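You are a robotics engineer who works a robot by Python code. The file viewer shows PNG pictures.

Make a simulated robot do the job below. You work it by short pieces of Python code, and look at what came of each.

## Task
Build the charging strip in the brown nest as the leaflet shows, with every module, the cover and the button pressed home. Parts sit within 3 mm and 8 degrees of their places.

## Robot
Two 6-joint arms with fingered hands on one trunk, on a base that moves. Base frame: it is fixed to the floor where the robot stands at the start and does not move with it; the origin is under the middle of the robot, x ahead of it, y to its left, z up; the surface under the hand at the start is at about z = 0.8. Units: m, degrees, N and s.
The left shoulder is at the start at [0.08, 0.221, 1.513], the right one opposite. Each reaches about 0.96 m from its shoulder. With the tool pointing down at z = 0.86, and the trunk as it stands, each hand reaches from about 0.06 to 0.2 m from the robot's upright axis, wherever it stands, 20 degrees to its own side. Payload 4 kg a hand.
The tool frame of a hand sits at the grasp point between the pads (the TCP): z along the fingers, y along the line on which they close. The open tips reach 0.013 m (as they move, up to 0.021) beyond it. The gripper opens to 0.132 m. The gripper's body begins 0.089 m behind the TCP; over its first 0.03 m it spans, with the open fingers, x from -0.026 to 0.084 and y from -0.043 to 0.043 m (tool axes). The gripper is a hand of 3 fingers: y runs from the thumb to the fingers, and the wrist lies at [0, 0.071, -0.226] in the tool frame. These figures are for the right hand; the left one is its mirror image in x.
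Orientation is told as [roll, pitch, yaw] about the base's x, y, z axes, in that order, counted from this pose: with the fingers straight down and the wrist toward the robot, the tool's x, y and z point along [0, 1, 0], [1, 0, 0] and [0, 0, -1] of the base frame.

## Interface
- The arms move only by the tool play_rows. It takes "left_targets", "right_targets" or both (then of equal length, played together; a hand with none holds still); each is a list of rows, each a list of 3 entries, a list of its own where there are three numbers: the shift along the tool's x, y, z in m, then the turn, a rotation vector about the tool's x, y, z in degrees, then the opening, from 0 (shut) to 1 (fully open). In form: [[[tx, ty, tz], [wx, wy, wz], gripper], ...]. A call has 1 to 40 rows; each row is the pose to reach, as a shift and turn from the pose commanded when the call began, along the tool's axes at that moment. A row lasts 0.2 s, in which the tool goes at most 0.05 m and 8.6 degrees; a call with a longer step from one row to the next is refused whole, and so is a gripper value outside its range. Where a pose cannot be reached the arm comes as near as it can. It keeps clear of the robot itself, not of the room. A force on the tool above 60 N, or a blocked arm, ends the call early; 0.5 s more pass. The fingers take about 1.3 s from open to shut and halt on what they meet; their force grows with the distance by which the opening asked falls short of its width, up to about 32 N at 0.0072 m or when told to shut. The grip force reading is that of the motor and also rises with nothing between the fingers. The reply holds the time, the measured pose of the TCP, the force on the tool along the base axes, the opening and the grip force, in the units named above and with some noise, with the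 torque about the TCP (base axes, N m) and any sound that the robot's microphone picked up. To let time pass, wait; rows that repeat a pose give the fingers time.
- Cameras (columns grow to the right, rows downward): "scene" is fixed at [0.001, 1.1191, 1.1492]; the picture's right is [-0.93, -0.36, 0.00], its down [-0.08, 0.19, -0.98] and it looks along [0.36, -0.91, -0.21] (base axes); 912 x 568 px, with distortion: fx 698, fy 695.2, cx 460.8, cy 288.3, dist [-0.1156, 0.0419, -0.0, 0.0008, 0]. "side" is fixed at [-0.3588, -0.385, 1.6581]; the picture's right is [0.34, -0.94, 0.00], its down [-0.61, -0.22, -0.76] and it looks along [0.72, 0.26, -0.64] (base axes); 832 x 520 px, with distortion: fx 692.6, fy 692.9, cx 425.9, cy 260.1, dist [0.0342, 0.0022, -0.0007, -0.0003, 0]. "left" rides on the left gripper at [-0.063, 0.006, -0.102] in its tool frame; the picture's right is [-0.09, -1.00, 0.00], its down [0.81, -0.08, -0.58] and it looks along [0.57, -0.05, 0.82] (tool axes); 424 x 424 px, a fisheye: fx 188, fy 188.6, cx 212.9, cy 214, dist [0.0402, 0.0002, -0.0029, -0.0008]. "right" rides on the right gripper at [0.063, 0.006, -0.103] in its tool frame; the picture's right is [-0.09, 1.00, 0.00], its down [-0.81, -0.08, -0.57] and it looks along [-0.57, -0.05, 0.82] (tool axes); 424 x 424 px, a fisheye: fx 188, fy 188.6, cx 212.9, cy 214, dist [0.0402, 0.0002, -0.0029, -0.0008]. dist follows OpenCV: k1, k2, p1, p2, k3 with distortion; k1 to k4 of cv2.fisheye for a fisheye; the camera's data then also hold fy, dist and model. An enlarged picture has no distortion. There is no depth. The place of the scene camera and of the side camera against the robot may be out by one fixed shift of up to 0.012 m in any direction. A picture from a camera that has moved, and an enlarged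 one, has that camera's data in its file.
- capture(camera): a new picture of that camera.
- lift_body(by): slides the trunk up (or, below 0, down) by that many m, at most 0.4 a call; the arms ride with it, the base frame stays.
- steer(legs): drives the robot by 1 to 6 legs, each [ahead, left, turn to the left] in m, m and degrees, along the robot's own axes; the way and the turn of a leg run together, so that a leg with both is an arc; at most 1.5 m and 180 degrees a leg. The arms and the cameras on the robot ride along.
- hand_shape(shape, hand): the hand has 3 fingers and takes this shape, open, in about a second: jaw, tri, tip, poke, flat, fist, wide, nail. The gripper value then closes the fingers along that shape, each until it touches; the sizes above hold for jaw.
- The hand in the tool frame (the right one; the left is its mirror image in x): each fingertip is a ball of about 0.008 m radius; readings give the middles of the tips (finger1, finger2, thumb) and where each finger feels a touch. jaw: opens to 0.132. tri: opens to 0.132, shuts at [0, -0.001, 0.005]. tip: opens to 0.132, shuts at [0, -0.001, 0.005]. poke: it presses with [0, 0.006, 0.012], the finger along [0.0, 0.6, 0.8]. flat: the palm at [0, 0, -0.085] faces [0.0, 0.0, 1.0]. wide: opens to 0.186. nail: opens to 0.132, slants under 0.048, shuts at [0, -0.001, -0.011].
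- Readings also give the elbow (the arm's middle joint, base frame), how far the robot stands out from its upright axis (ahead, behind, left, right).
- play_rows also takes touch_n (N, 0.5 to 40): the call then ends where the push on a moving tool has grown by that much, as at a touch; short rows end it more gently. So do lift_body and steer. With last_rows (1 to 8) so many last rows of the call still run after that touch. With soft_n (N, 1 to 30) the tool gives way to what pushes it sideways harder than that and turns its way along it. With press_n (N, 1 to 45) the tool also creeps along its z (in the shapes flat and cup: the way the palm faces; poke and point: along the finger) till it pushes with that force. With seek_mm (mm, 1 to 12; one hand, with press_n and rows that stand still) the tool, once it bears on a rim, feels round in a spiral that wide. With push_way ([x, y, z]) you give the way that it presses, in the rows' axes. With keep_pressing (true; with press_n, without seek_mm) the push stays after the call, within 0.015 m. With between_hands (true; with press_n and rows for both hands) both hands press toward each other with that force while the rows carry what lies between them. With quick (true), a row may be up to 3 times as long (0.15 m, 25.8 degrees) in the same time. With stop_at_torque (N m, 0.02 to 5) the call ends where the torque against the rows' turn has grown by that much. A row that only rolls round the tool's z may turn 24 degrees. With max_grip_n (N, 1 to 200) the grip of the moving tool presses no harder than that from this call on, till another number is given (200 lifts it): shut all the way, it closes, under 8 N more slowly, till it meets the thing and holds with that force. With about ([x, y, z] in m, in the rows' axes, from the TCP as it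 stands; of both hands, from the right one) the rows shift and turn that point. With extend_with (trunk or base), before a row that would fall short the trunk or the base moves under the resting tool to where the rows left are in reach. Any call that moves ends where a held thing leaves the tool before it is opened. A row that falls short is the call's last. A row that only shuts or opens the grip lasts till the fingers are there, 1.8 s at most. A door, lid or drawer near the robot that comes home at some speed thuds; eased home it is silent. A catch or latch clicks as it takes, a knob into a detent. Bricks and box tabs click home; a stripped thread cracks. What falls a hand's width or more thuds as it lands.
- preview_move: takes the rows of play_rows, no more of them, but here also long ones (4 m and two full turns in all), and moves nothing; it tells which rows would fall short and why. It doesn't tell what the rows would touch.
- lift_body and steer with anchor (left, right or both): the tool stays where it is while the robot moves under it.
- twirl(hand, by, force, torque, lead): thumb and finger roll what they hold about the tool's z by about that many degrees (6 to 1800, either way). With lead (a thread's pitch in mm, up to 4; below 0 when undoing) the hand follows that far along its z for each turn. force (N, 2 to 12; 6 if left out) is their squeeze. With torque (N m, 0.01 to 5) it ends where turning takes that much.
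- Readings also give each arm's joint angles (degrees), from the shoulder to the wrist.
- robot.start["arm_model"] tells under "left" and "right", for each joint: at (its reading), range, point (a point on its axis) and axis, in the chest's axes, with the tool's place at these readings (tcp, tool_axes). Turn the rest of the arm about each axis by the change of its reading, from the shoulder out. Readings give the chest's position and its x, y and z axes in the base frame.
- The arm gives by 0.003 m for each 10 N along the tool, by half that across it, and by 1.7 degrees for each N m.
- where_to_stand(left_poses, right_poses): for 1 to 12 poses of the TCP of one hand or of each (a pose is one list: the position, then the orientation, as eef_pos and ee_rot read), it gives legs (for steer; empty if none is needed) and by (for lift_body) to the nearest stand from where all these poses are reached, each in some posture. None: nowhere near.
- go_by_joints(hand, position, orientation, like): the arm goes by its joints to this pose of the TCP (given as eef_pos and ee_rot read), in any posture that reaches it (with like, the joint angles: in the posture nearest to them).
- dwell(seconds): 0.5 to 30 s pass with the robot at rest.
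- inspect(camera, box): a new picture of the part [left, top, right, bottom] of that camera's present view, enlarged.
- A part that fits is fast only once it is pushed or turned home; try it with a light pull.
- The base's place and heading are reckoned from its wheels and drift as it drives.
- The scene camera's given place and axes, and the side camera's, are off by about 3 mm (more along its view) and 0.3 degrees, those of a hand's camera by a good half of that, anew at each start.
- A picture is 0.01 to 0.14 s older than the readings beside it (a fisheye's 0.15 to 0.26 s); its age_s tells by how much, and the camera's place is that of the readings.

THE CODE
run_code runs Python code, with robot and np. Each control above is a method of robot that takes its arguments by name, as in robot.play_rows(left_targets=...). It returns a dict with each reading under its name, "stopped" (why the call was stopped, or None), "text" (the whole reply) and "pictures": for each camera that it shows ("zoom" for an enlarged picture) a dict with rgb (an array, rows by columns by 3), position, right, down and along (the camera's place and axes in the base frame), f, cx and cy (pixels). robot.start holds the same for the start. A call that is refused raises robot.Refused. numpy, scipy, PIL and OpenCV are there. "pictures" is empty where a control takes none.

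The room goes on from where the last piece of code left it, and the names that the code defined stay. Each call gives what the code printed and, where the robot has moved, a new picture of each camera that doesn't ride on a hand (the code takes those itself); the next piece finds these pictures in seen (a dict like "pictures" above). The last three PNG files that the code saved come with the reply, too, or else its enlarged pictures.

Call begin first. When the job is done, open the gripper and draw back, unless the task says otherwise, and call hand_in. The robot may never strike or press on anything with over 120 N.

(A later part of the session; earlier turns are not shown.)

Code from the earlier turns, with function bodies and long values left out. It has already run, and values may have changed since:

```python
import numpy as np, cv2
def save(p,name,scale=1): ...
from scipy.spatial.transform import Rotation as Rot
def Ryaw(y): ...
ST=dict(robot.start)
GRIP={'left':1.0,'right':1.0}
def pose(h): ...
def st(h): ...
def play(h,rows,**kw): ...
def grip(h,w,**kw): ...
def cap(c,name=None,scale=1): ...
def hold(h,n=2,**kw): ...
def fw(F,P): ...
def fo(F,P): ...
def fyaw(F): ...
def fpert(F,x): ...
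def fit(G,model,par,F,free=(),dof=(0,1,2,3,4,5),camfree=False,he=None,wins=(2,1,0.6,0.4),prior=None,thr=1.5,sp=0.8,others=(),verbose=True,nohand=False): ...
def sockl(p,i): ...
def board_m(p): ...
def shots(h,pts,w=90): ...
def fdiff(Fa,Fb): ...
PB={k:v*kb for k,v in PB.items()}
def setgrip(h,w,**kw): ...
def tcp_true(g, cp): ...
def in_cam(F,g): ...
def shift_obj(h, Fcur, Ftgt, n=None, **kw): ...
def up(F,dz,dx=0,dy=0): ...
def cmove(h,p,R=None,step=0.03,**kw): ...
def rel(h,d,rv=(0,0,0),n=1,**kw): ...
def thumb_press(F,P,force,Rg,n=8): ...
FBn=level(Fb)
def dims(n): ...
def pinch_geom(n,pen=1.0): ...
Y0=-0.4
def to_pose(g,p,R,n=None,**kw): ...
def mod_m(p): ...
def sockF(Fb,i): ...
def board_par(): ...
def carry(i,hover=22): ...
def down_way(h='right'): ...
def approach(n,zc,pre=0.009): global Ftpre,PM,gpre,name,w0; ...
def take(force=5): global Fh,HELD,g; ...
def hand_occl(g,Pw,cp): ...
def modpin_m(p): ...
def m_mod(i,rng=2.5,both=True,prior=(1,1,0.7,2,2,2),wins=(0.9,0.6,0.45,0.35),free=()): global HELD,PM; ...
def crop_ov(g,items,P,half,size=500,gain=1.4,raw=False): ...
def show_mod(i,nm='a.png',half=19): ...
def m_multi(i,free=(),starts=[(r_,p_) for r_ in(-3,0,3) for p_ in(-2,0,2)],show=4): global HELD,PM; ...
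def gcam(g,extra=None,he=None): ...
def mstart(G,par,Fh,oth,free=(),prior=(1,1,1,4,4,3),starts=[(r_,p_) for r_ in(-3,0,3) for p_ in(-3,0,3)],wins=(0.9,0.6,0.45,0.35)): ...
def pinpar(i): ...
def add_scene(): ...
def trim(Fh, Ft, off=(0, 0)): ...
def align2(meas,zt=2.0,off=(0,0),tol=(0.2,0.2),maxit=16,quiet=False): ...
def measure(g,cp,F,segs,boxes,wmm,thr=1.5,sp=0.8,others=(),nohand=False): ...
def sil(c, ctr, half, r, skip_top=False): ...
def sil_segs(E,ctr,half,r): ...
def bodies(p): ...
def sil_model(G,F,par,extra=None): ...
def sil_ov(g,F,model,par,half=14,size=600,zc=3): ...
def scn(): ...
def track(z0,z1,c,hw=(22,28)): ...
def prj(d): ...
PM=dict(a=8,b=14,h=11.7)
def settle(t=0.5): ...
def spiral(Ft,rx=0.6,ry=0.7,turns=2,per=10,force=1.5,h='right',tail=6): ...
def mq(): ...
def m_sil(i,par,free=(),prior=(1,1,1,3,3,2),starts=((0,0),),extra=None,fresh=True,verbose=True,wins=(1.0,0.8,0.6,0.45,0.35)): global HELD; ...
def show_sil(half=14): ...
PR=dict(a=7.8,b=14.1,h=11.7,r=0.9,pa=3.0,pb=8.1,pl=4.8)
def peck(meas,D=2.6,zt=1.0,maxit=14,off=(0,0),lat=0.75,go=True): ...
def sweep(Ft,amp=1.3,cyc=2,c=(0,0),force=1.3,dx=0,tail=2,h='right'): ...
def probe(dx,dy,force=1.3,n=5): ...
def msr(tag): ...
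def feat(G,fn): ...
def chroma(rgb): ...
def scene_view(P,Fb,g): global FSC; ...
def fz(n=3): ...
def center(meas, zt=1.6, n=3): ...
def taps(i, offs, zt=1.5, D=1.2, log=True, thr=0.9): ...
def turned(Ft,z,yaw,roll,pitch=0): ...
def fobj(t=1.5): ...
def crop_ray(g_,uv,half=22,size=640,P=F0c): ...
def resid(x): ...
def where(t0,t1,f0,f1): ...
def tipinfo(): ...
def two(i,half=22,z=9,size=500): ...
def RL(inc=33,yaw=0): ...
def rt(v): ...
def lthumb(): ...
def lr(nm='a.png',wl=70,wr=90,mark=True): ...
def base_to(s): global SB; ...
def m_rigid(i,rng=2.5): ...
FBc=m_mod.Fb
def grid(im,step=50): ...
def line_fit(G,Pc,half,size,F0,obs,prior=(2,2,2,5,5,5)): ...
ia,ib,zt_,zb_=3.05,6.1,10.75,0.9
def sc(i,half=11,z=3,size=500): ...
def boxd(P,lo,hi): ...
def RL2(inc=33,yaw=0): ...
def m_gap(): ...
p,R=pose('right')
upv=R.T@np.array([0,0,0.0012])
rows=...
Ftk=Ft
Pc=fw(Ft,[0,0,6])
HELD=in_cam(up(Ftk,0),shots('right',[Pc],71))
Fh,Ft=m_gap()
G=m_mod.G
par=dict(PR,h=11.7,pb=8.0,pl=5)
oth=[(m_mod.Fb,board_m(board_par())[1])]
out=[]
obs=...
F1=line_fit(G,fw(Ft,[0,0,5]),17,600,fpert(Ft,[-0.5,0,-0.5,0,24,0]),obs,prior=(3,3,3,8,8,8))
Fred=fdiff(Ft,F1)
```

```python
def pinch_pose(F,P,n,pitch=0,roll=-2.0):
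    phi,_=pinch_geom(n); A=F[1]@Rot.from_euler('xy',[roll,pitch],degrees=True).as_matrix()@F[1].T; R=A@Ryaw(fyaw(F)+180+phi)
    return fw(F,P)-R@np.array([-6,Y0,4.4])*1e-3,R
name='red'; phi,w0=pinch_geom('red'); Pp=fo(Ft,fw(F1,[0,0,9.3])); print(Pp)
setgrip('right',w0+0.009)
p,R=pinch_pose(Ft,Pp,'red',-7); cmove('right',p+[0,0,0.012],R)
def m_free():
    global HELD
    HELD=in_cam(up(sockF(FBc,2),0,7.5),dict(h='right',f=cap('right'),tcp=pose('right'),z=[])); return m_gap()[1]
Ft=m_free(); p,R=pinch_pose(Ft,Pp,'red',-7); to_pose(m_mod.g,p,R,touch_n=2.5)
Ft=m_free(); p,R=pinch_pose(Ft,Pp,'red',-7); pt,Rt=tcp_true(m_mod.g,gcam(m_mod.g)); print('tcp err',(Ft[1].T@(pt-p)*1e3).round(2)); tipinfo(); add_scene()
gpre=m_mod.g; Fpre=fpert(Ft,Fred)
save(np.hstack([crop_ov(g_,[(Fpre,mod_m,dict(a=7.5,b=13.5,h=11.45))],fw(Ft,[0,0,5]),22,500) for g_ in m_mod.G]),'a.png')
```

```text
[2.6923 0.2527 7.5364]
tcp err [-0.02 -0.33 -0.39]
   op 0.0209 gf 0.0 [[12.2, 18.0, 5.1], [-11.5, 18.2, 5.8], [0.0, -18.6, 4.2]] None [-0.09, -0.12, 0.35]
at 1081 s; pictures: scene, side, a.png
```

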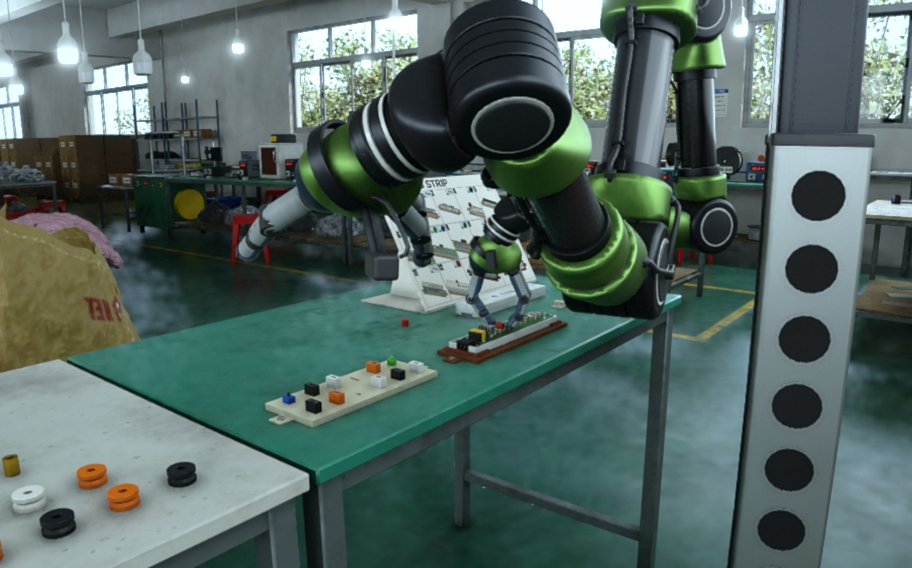

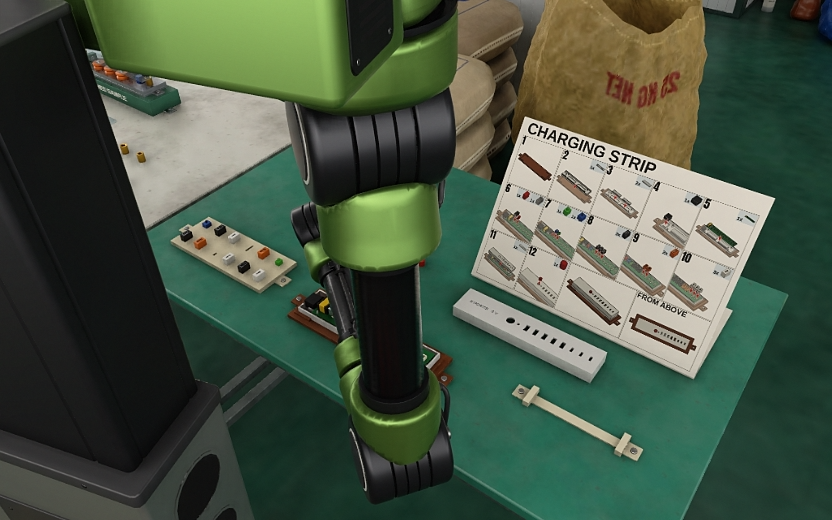

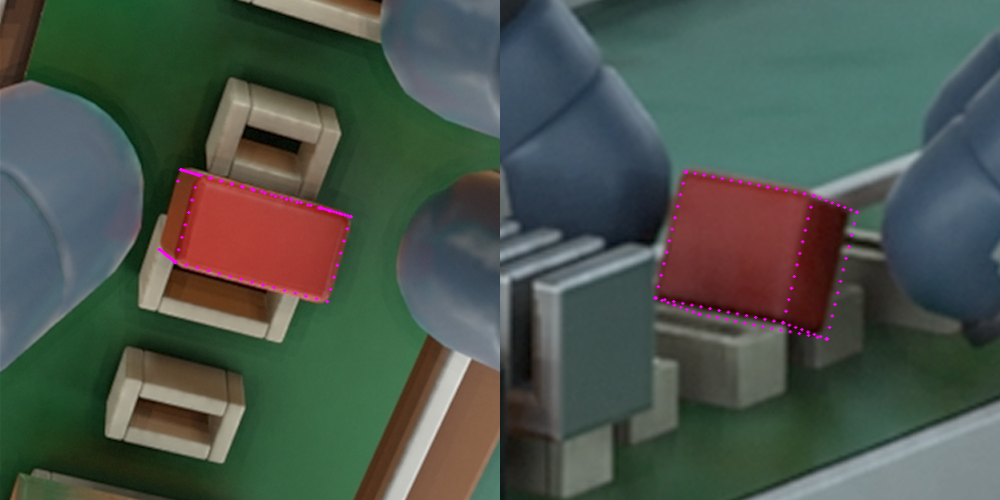

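```python
grip('right',w0-0.006,max_grip_n=2.5); hold('right',2); tipinfo()
rel('right',[0,0,0.0015]); rel('right',Ft[1]@np.array([-3,0,1.2])*1e-3,n=3); hold('right',2); tipinfo()
rel('right',Ft[1]@np.array([-3,0,0.4])*1e-3,n=3); hold('right',2); tipinfo()
HELD=in_cam(Fpre,gpre); Fh,Ft=m_gap(); add_scene(); print(fdiff(Ft,Fh).round(2))
save(np.hstack([crop_ov(g_,[],fw(Ft,[0,0,5]),20,600,raw=True) for g_ in m_mod.G]),'a.png')
```

```text
op 0.0115 gf 2.6 [[12.4, 11.9, 4.9], [-12.0, 12.7, 4.8], [-0.1, -12.6, 3.2]] [None, [-0.0083, 0.0079, 0.0044], [-0.0042, -0.0058, 0.004]] [0.23, -0.11, 0.45]
   op 0.0115 gf 2.2 [[12.4, 11.9, 4.9], [-12.0, 12.7, 4.8], [-0.1, -12.6, 3.2]] [None, [-0.0078, 0.0077, 0.0038], [-0.0043, -0.0059, 0.0044]] [-0.17, -0.18, 0.0]
   op 0.0115 gf 2.2 [[12.4, 11.9, 4.9], [-12.0, 12.7, 4.8], [-0.1, -12.6, 3.2]] [None, [-0.0081, 0.0073, 0.0043], [-0.0029, -0.0054, 0.0037]] [-0.22, -0.2, 0.41]
[-8.55  0.01 -3.01  0.01 23.41  0.3 ]
at 1086 s; pictures: scene, side, a.png
```

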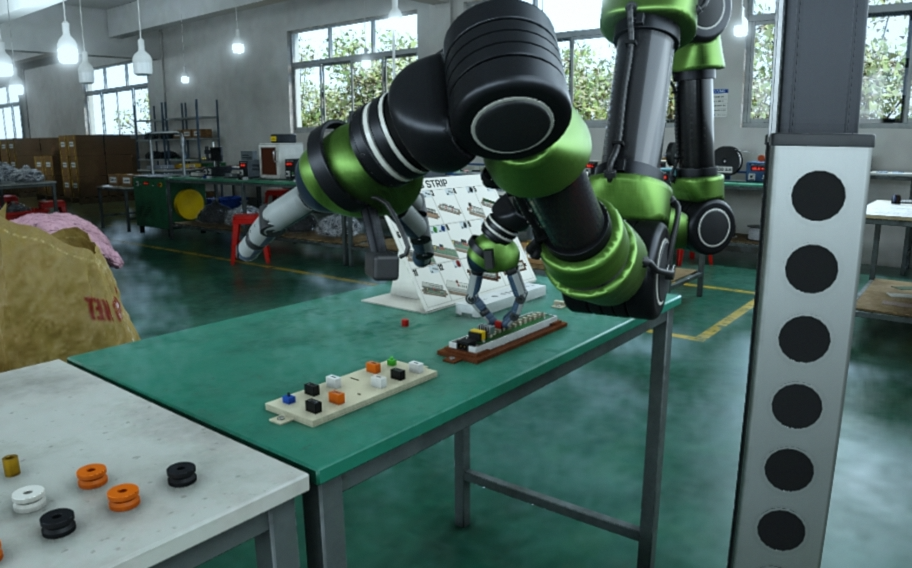

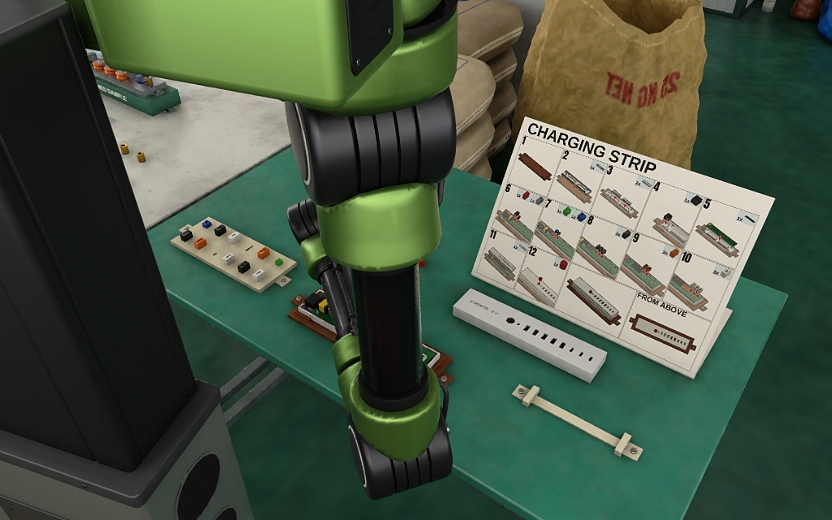

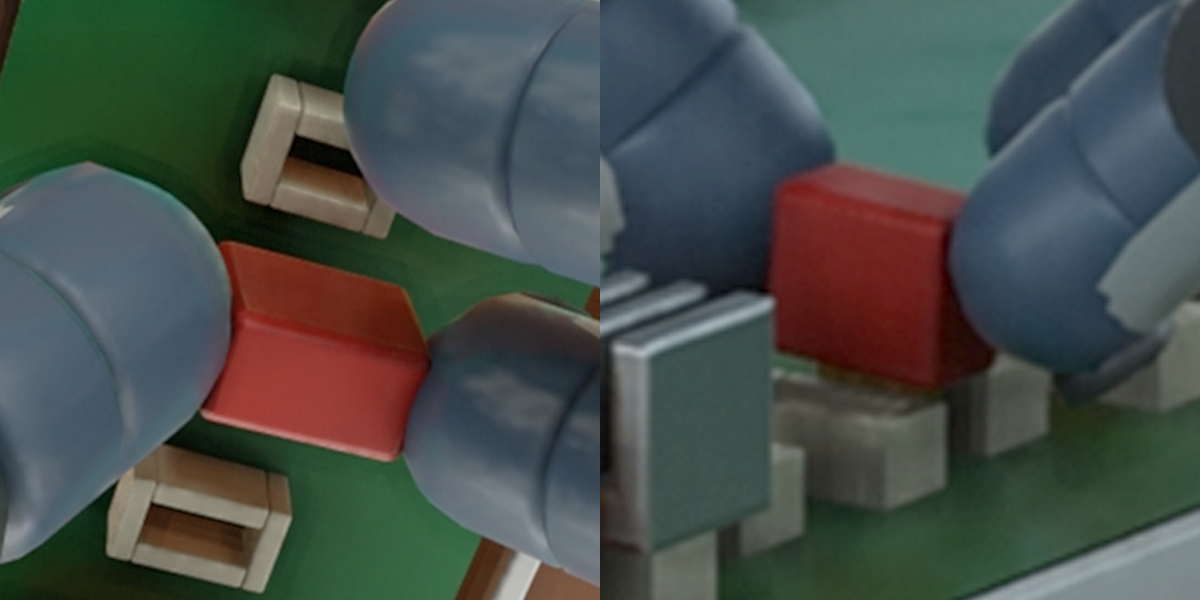

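```python
rel('right',Ft[1]@np.array([0.8,0,1.0])*1e-3); rel('right',[0,0,0.017],n=4); grip('right',GRIP['right']*0.132,max_grip_n=3.2); hold('right',3); tipinfo()
g0=dict(h='right',f=cap('right'),tcp=pose('right'),z=[]); p,R=tcp_true(g0,gcam(g0)); Pm=p+R@np.array([-6,Y0,4.4])*1e-3
Fg=fpert((Pm,Ft[1]),[0,0,-9.3,0,0,0]); HELD=in_cam(Fg,g0)
Fh,Ft=m_rigid(2); add_scene()
Fh,Ft=m_sil(2,PR,starts=[(r_,p_) for r_ in(0,4,8) for p_ in(-4,0,4)],fresh=False,wins=(1.5,1.1,0.8,0.6,0.45,0.35)); show_sil()
```

```text
op 0.0103 gf 3.7 [[12.1, 10.7, 4.4], [-12.0, 12.7, 4.8], [0.9, -12.8, 2.7]] [None, [-0.0092, 0.0072, 0.0042], [-0.003, -0.0067, 0.0037]] [-0.03, 0.15, 0.43]
    124 275 0.63 [ 5.38 -0.18 14.69  3.48  2.14 -0.53] [0.08 0.11 0.06 0.87 0.49 0.76] {}
    105 263 0.61 [ 6.41  0.43 14.75  5.8  -1.91 -1.87] [0.06 0.11 0.07 0.97 0.38 0.79] {}
    104 264 0.6 [ 6.39  0.44 14.75  5.87 -1.83 -1.95] [0.05 0.11 0.08 0.96 0.39 0.77] {}
    102 264 0.59 [ 6.38  0.44 14.75  5.92 -1.72 -2.03] [0.05 0.11 0.08 0.96 0.41 0.75] {}
at 1090 s; pictures: scene, side, a.png
```

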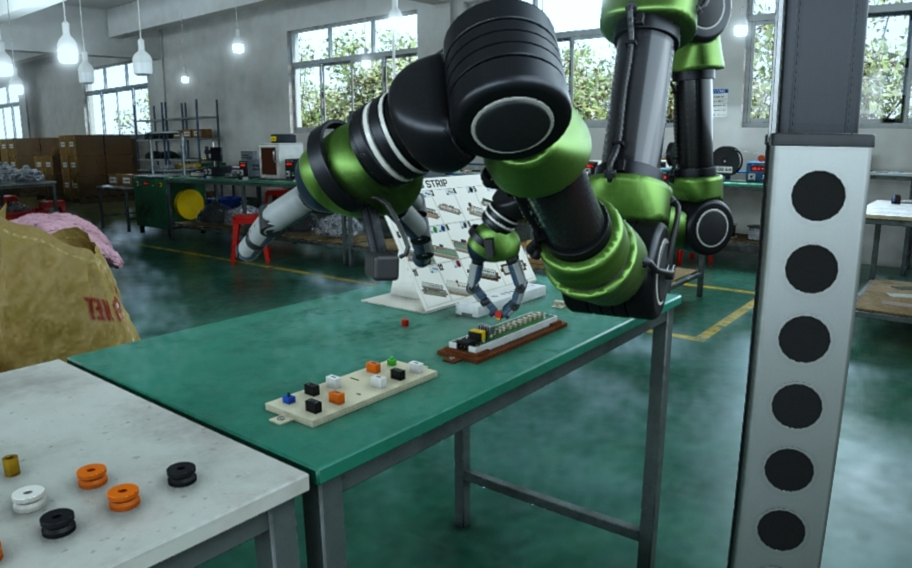

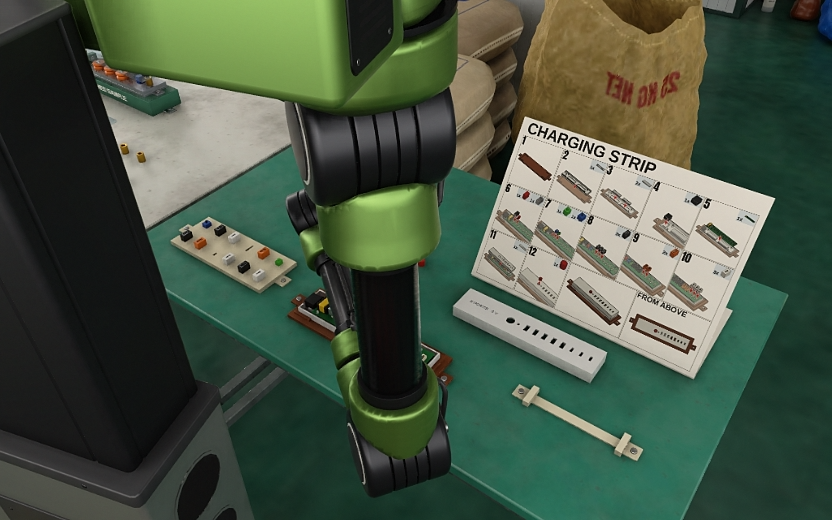

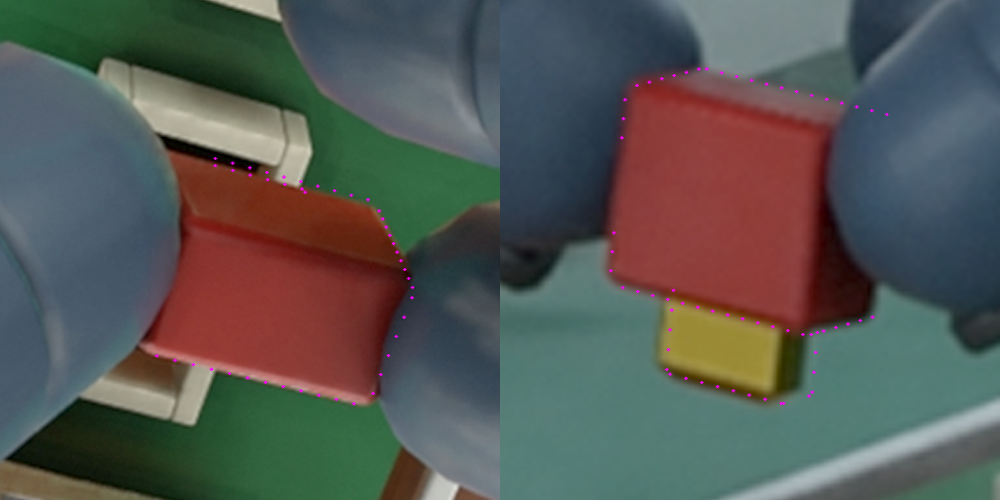

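```python
import inspect as _i, time
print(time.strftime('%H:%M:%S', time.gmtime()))
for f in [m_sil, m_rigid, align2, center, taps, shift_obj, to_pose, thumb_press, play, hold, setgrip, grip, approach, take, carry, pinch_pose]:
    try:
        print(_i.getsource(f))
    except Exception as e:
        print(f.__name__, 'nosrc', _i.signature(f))
st()
```

```text
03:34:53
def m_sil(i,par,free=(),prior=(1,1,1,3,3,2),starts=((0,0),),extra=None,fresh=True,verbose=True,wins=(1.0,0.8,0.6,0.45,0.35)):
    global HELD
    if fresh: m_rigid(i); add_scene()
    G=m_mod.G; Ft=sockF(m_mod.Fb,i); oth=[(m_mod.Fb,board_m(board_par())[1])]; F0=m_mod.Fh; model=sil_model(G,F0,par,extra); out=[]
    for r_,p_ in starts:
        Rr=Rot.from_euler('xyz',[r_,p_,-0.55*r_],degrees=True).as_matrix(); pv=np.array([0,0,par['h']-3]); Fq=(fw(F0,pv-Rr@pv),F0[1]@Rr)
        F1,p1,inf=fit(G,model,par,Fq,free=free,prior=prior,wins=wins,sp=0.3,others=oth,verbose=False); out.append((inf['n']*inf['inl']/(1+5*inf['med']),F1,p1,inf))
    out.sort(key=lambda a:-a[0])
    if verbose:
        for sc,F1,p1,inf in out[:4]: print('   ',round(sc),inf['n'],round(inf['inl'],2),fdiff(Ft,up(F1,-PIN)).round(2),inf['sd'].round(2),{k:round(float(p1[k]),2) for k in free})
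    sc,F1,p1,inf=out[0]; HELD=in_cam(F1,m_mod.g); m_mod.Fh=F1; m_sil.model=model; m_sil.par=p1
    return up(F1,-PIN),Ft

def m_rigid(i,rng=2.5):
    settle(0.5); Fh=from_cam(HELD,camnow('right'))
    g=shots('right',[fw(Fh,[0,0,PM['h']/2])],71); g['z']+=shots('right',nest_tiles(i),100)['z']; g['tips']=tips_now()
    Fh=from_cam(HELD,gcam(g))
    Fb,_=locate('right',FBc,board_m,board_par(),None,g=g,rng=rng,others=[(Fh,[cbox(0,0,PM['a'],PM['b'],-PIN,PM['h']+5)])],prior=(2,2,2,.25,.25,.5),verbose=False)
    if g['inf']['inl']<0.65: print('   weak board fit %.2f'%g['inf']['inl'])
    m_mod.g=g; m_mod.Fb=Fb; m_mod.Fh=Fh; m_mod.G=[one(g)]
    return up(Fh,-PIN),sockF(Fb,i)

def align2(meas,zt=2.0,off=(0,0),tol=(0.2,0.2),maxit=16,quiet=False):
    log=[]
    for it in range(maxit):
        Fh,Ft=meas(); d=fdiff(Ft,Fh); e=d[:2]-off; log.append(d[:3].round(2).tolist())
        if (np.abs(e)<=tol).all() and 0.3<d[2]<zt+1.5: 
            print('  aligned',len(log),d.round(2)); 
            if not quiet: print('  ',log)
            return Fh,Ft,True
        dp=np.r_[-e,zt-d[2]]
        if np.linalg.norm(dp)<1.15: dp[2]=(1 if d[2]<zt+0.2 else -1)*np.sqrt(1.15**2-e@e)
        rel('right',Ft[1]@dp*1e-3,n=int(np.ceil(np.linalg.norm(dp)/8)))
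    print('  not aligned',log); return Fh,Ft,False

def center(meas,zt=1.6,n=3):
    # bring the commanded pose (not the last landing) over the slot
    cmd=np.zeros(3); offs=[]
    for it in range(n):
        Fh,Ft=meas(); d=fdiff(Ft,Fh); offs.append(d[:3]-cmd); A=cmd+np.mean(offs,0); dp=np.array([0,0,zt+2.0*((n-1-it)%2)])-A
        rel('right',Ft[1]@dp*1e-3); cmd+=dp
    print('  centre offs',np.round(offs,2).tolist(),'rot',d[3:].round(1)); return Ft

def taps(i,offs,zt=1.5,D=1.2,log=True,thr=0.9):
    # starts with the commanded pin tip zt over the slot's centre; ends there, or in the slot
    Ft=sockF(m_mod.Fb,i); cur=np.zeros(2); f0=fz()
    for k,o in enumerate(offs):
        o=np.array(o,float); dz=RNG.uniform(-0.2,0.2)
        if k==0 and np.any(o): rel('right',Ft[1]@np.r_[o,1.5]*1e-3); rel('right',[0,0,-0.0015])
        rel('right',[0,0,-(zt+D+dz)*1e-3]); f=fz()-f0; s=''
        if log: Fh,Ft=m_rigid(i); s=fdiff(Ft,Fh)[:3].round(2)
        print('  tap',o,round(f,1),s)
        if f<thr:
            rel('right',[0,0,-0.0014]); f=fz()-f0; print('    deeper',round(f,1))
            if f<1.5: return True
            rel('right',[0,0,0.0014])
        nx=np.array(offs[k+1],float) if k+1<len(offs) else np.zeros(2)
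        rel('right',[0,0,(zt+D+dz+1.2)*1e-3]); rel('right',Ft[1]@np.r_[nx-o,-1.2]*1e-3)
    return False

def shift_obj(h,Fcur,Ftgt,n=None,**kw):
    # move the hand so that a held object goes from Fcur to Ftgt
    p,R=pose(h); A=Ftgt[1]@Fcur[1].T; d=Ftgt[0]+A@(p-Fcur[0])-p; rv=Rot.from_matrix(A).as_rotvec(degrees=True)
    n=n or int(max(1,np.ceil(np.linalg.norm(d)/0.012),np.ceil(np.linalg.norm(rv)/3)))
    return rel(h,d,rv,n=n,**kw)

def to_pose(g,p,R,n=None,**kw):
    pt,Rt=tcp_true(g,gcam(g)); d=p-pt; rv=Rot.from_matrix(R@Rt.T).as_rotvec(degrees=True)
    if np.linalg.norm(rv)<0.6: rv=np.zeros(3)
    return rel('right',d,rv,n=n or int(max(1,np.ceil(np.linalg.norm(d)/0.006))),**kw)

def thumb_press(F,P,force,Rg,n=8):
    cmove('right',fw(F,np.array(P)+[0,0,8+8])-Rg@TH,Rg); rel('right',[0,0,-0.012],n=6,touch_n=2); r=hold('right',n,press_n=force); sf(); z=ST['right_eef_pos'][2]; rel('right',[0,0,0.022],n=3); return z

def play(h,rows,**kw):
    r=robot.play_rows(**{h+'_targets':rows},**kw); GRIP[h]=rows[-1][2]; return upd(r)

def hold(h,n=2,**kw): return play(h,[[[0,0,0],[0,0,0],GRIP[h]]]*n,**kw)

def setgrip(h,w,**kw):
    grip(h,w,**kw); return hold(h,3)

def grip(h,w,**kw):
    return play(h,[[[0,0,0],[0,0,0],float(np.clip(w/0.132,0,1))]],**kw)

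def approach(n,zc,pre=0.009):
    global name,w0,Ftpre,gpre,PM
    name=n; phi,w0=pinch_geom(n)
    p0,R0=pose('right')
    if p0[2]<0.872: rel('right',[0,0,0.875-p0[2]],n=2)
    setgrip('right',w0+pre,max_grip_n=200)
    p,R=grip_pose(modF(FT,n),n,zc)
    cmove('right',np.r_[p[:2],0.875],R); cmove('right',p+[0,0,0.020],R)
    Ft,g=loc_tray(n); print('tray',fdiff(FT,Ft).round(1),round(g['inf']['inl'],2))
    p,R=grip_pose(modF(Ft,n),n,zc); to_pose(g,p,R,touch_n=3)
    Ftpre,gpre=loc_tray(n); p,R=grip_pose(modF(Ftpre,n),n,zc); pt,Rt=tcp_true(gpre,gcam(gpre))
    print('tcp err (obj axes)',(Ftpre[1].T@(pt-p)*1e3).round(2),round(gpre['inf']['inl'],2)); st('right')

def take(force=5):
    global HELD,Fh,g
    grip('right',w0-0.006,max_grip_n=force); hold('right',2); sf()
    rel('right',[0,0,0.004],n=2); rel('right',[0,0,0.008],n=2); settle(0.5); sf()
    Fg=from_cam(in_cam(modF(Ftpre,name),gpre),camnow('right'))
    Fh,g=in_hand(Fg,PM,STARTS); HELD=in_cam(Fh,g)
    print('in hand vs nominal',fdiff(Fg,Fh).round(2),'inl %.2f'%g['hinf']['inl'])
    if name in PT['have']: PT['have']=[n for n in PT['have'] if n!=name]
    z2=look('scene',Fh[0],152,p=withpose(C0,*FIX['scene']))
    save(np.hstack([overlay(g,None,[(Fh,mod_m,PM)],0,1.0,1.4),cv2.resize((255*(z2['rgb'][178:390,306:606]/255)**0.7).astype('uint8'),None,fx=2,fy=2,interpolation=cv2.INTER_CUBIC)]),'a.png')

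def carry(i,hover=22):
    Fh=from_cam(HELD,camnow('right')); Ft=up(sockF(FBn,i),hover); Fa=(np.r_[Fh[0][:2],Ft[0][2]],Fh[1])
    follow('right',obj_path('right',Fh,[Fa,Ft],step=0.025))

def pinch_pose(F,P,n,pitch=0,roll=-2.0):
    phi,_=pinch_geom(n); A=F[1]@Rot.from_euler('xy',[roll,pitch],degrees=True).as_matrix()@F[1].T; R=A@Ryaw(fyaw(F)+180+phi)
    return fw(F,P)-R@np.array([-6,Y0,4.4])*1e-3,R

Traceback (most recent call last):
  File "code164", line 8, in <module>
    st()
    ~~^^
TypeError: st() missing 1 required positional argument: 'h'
at 1090 s; pictures: none, as the robot has not moved
```

```python
st('right'); st('left')
print(PR, PM)
```

```text
right [ 0.3672 -0.0029  0.8603] [5.4, -4.8, -171.7] F [0.6, 0.1, -0.3] M [0.01, -0.01, -0.02] op 0.0103 gf 2.9 q [-39.8, -12.9, 0.0, 124.7, -21.3, -83.0, -153.7] ch [0.0136, 0.0512, 1.374]
left [0.3103 0.6107 1.0616] [55.6, 2.0, -139.1] F [-0.4, 0.0, 1.0] M [-0.01, 0.02, -0.01] op 0.132 gf 0.1 q [85.3, 14.6, 0.0, 110.9, -111.2, 102.1, 8.3] ch [0.0136, 0.0512, 1.374]
{'a': 7.8, 'b': 14.1, 'h': 11.7, 'r': 0.9, 'pa': 3.0, 'pb': 8.1, 'pl': 4.8} {'a': 8, 'b': 14, 'h': 11.7}
at 1090 s; pictures: none, as the robot has not moved
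```

```python
Fh,Ft=m_sil(2,PR,starts=((0,0),(0,3),(0,6),(0,-3),(2,4),(-2,4)))
show_sil()
```

```text
157 264 0.78 [ 4.76 -0.11 14.77  3.96  4.84 -0.34] [0.07 0.1  0.07 0.84 0.53 0.72] {}
    153 266 0.79 [ 4.79 -0.04 14.77  4.39  4.75 -0.68] [0.07 0.1  0.07 0.84 0.51 0.68] {}
    152 266 0.79 [ 4.75 -0.05 14.78  4.4   4.92 -0.61] [0.07 0.1  0.07 0.85 0.53 0.7 ] {}
    148 265 0.76 [ 4.8   0.02 14.78  4.84  4.73 -0.96] [0.07 0.1  0.07 0.87 0.5  0.67] {}
at 1091 s; pictures: scene, side, a.png
```

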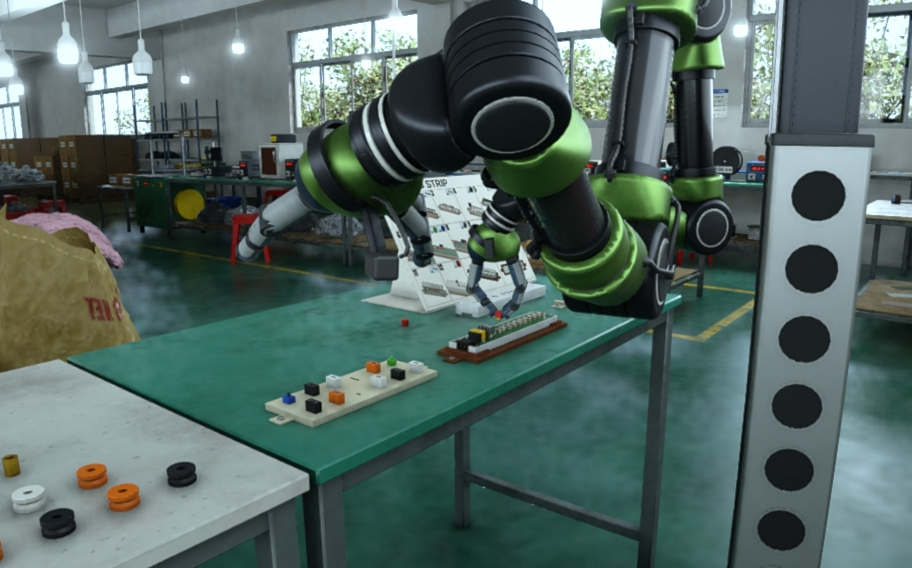

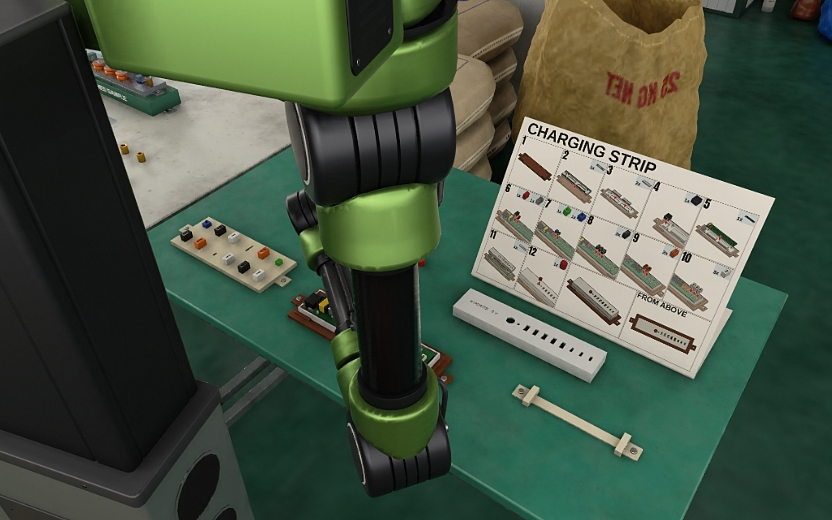

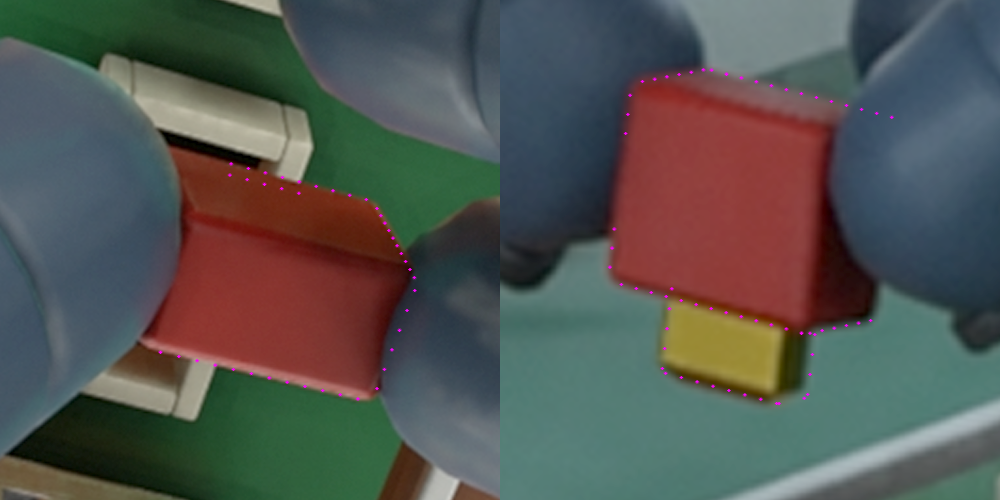

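```python
print([round(sockl(PB,i),2) for i in range(12)], {k:(round(v,2) if np.isscalar(v) else v) for k,v in PB.items()})
d=fdiff(Ft,Fh)
rel('right',Ft[1]@np.array([-0.7-d[0],-d[1],6-d[2]])*1e-3,n=2)
Fh,Ft=m_rigid(2); d=fdiff(Ft,Fh); print(d.round(2))
rel('right',Ft[1]@np.array([-0.7-d[0],-d[1],2-d[2]])*1e-3,n=1)
Fh,Ft=m_rigid(2); d=fdiff(Ft,Fh); print(d.round(2))
add_scene()
def show2(i,half=11,size=600,par=None,name='a.png'):
    par=par or PR; out=[]
    for g in m_mod.G:
        out.append(crop_ov(g,[(m_mod.Fh,modpin_m,par),(m_mod.Fb,board_m,board_par())],fw(sockF(m_mod.Fb,i),[0,0,5]),half,size))
    save(np.hstack(out),name)
show2(2)
```

```text
[np.float64(22.35), np.float64(12.35), np.float64(14.34), np.float64(10.34), np.float64(16.32), np.float64(16.32), np.float64(16.32), np.float64(16.32), np.float64(16.32), np.float64(16.32), np.float64(16.32), np.float64(16.32)] {'L': np.float64(227.47), 'Wd': np.float64(44.97), 'hx0': np.float64(-103.83), 'hx1': np.float64(89.82), 'hy': np.float64(16.97), 'hr': np.float64(2.32), 'sh': np.float64(5.56), 'sw': np.float64(7.32), 'wl': np.float64(1.96), 'l0': np.float64(22.35), 'l1': np.float64(12.35), 'l2': np.float64(14.34), 'l3': np.float64(10.34), 'l4': np.float64(16.32), 'tx': -98, 'tl': 22, 'tw': 24, 'th': 15, 'tt': np.float64(11.73), 's0': np.float64(-74.02), 's1': np.float64(-57.03), 's2': np.float64(-42.05), 's3': np.float64(-27.05), 's4': np.float64(-11.04), 'pit': np.float64(16.5)}
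[-0.4  -0.13  5.96  3.9   4.84 -0.36]
[-0.86  0.32  2.42  3.92  4.83 -0.34]
at 1095 s; pictures: scene, side, a.png
```

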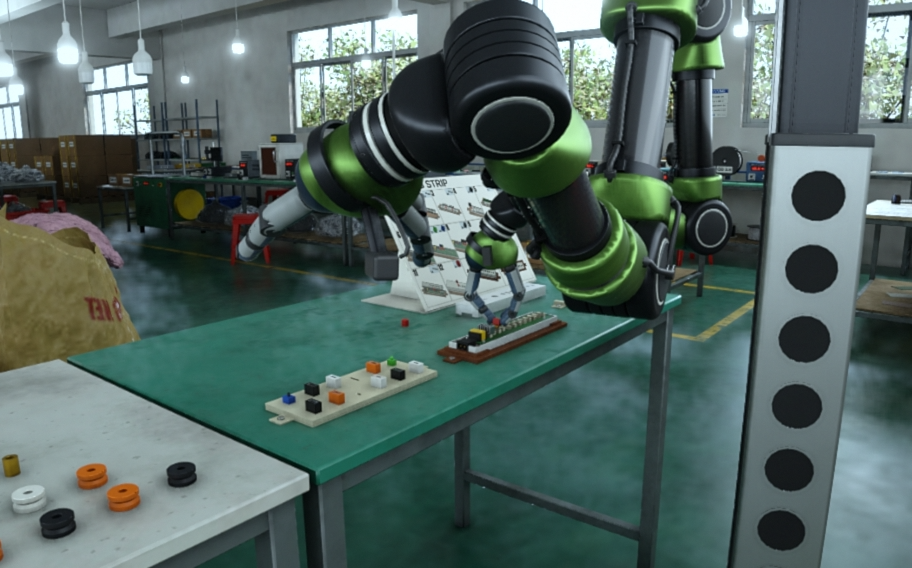

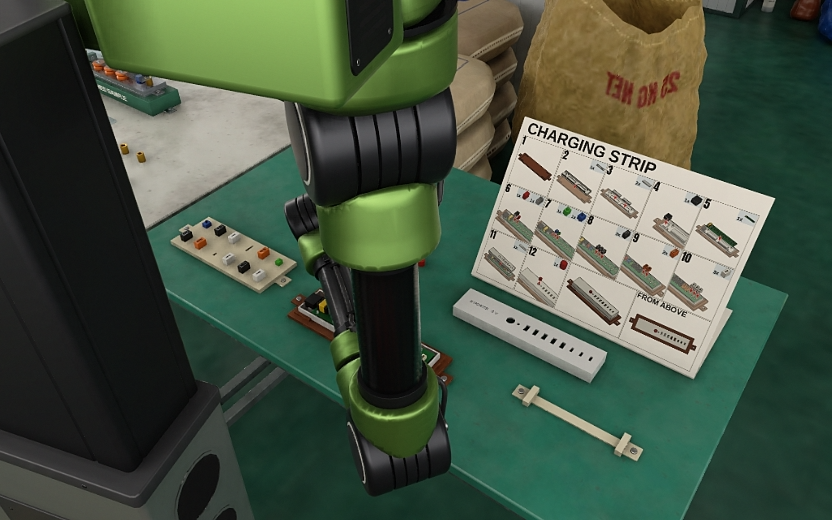

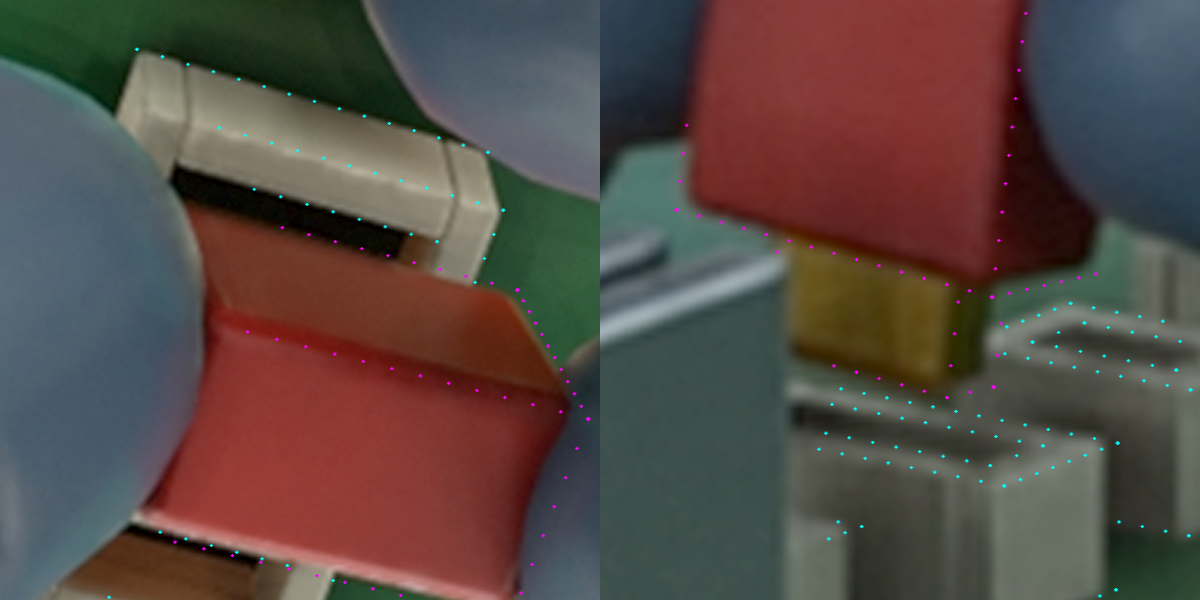

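```python
f0=fobj(1.0); print('f0',f0)
def rep(i,tag=''):
    global Fh,Ft
    Fh,Ft=m_rigid(i); d=fdiff(Ft,Fh); print(tag,d.round(2),'F',(fobj(0.8)-f0).round(2),'board',fo(FBn,m_mod.Fb[0]).round(2),'op %.4f'%ST['right_opening'] if 'right_opening' in ST else ''); return d
hold('right',5,press_n=1.2,push_way=down_way()); rep(2,'landed')
probe(1.2,0,force=1.2); rep(2,'slid')
add_scene(); show2(2)
```

```text
f0 [-0.24 -0.01  0.22]
landed [-1.29  0.08  0.34  3.95  4.83 -0.35] F [ 0.   -0.01 -0.31] board [ 0.64 -1.23  0.12] op 0.0103
slid [ 0.38  0.21 -0.87  3.98  4.87 -0.33] F [0.67 0.39 1.22] board [ 0.65 -0.87  0.7 ] op 0.0104
at 1102 s; pictures: scene, side, a.png
```

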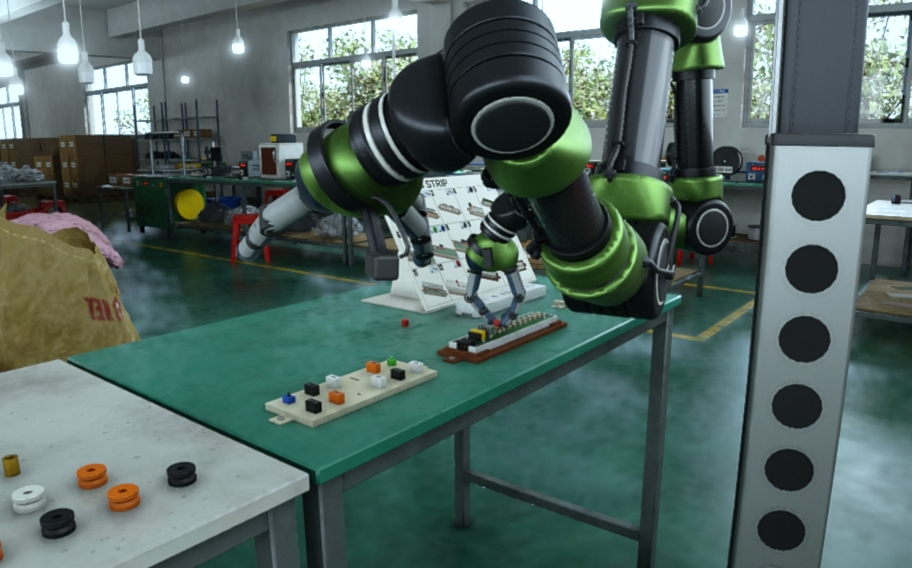

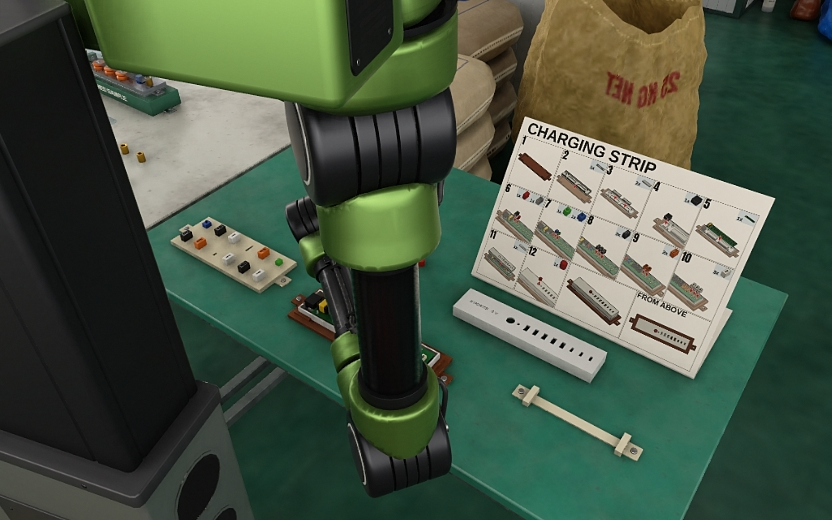

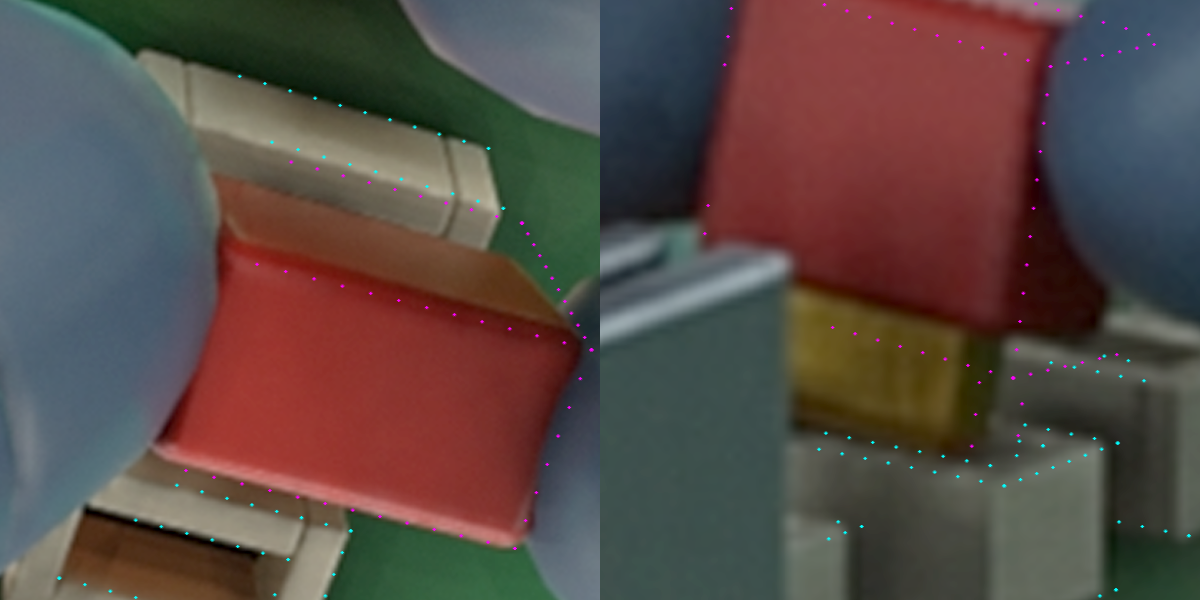

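```python
probe(-1.2,0,force=1.2)
rel('right',[0,0,0.004]); rel('right',Ft[1]@np.array([5,0,10])*1e-3,n=2)
Fh,Ft=m_sil(2,PR,starts=((0,0),(0,3),(0,6),(0,-3),(0,9)))
show_sil(); st('right')
def hand_ang(F=None):
    F=F or Ft; p,R=pose('right'); z=-F[1].T@R[:,2]; return np.degrees([np.arctan2(-z[1],z[2]),np.arctan2(z[0],z[2])]).round(1)
print('hand roll,pitch',hand_ang(),'cam in module frame',fo(m_mod.Fh,gcam(m_mod.g)[0]).round(1), 'cam in socket',fo(Ft,gcam(m_mod.g)[0]).round(1))
print(dims('sink'))
```

```text
165 270 0.81 [ 3.25 -0.29 13.25  3.7   6.6  -0.64] [0.07 0.1  0.07 0.77 0.48 0.65] {}
    163 273 0.81 [ 3.2  -0.31 13.25  3.62  6.84 -0.52] [0.07 0.1  0.07 0.77 0.5  0.66] {}
    162 272 0.81 [ 3.23 -0.3  13.25  3.67  6.72 -0.58] [0.07 0.1  0.07 0.77 0.49 0.65] {}
    137 274 0.69 [ 4.07 -0.04 13.13  3.77  3.25 -0.87] [0.06 0.11 0.06 0.9  0.41 0.73] {}
right [ 0.3668 -0.0017  0.8596] [5.4, -4.8, -171.7] F [-0.5, 0.9, -0.4] M [0.0, 0.02, -0.03] op 0.0104 gf 2.9 q [-40.0, -12.8, 0.0, 124.3, -21.4, -82.7, -153.5] ch [0.0136, 0.0512, 1.374]
hand roll,pitch [-2.2 -6.9] cam in module frame [ 38.9  33.5 122.5] cam in socket [ 57.   24.6 137.3]
(np.float64(13.93031217778216), np.float64(25.868237899098357), np.float64(13.15239597486189))
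at 1105 s; pictures: scene, side, a.png
```

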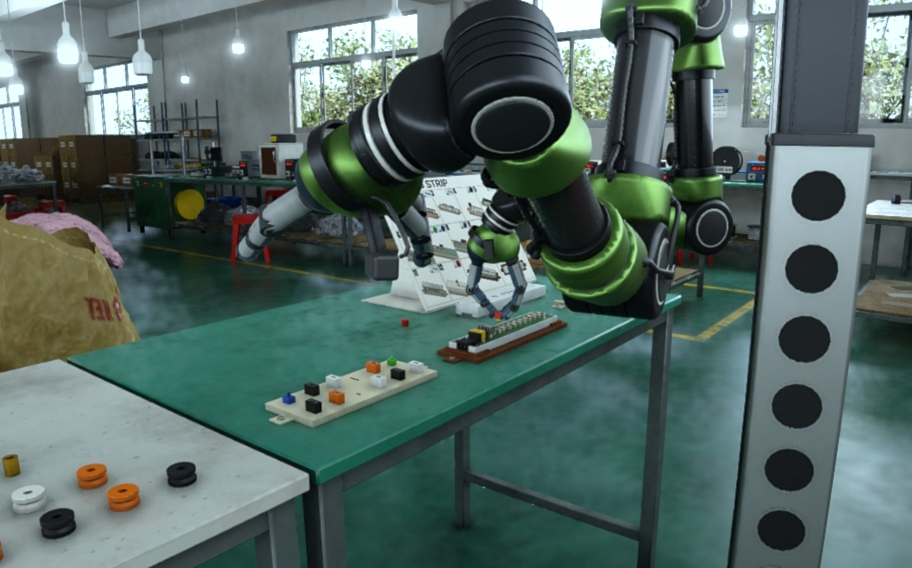

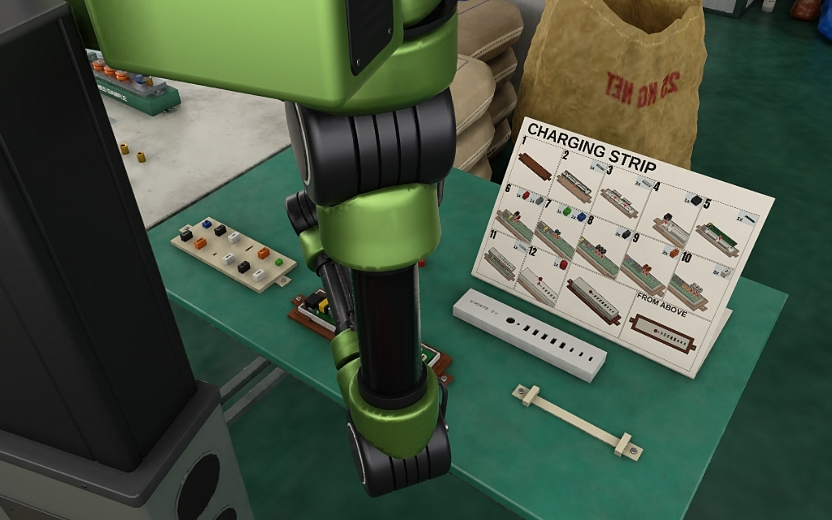

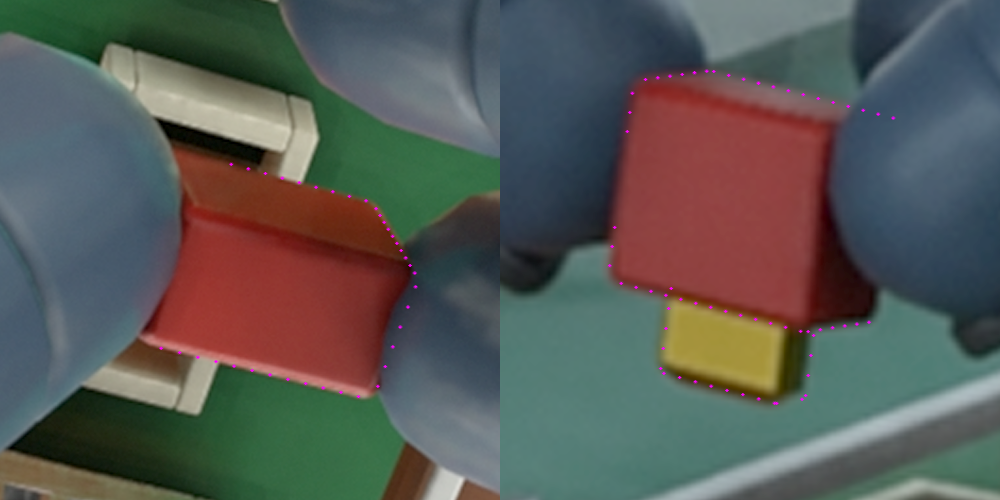

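```python
def rot_obj(F,P,rv_obj,Fax=None):
    # frame F turned about its point P by a rotation vector given in the axes of Fax
    Fax=Fax or Ft; A=Rot.from_rotvec(Fax[1]@np.array(rv_obj,float),degrees=True).as_matrix(); c=fw(F,P); return (c+A@(F[0]-c),A@F[1])
F1=rot_obj(Fh,[0,0,0],[0,12,0]); F1=(fw(Ft,[7.5,0,6]),F1[1]); shift_obj('right',Fh,F1)
Fh,Ft=m_rigid(2); d=fdiff(Ft,Fh); print(d.round(2),hand_ang())
f0=fobj(0.8)
rel('right',Ft[1]@np.array([7.5-d[0],-d[1],-1.3-d[2]])*1e-3,n=3,touch_n=2); rep(2,'in gap')
add_scene(); show2(2,half=14)
```

```text
[ 7.8   0.16  6.85  3.83 18.41 -0.95] [-1.9  4.9]
in gap [ 7.86  0.27 -1.37  3.81 18.42 -0.93] F [-0.34  0.36 -0.28] board [ 0.61 -1.57 -0.02] op 0.0104
at 1111 s; pictures: scene, side, a.png
```

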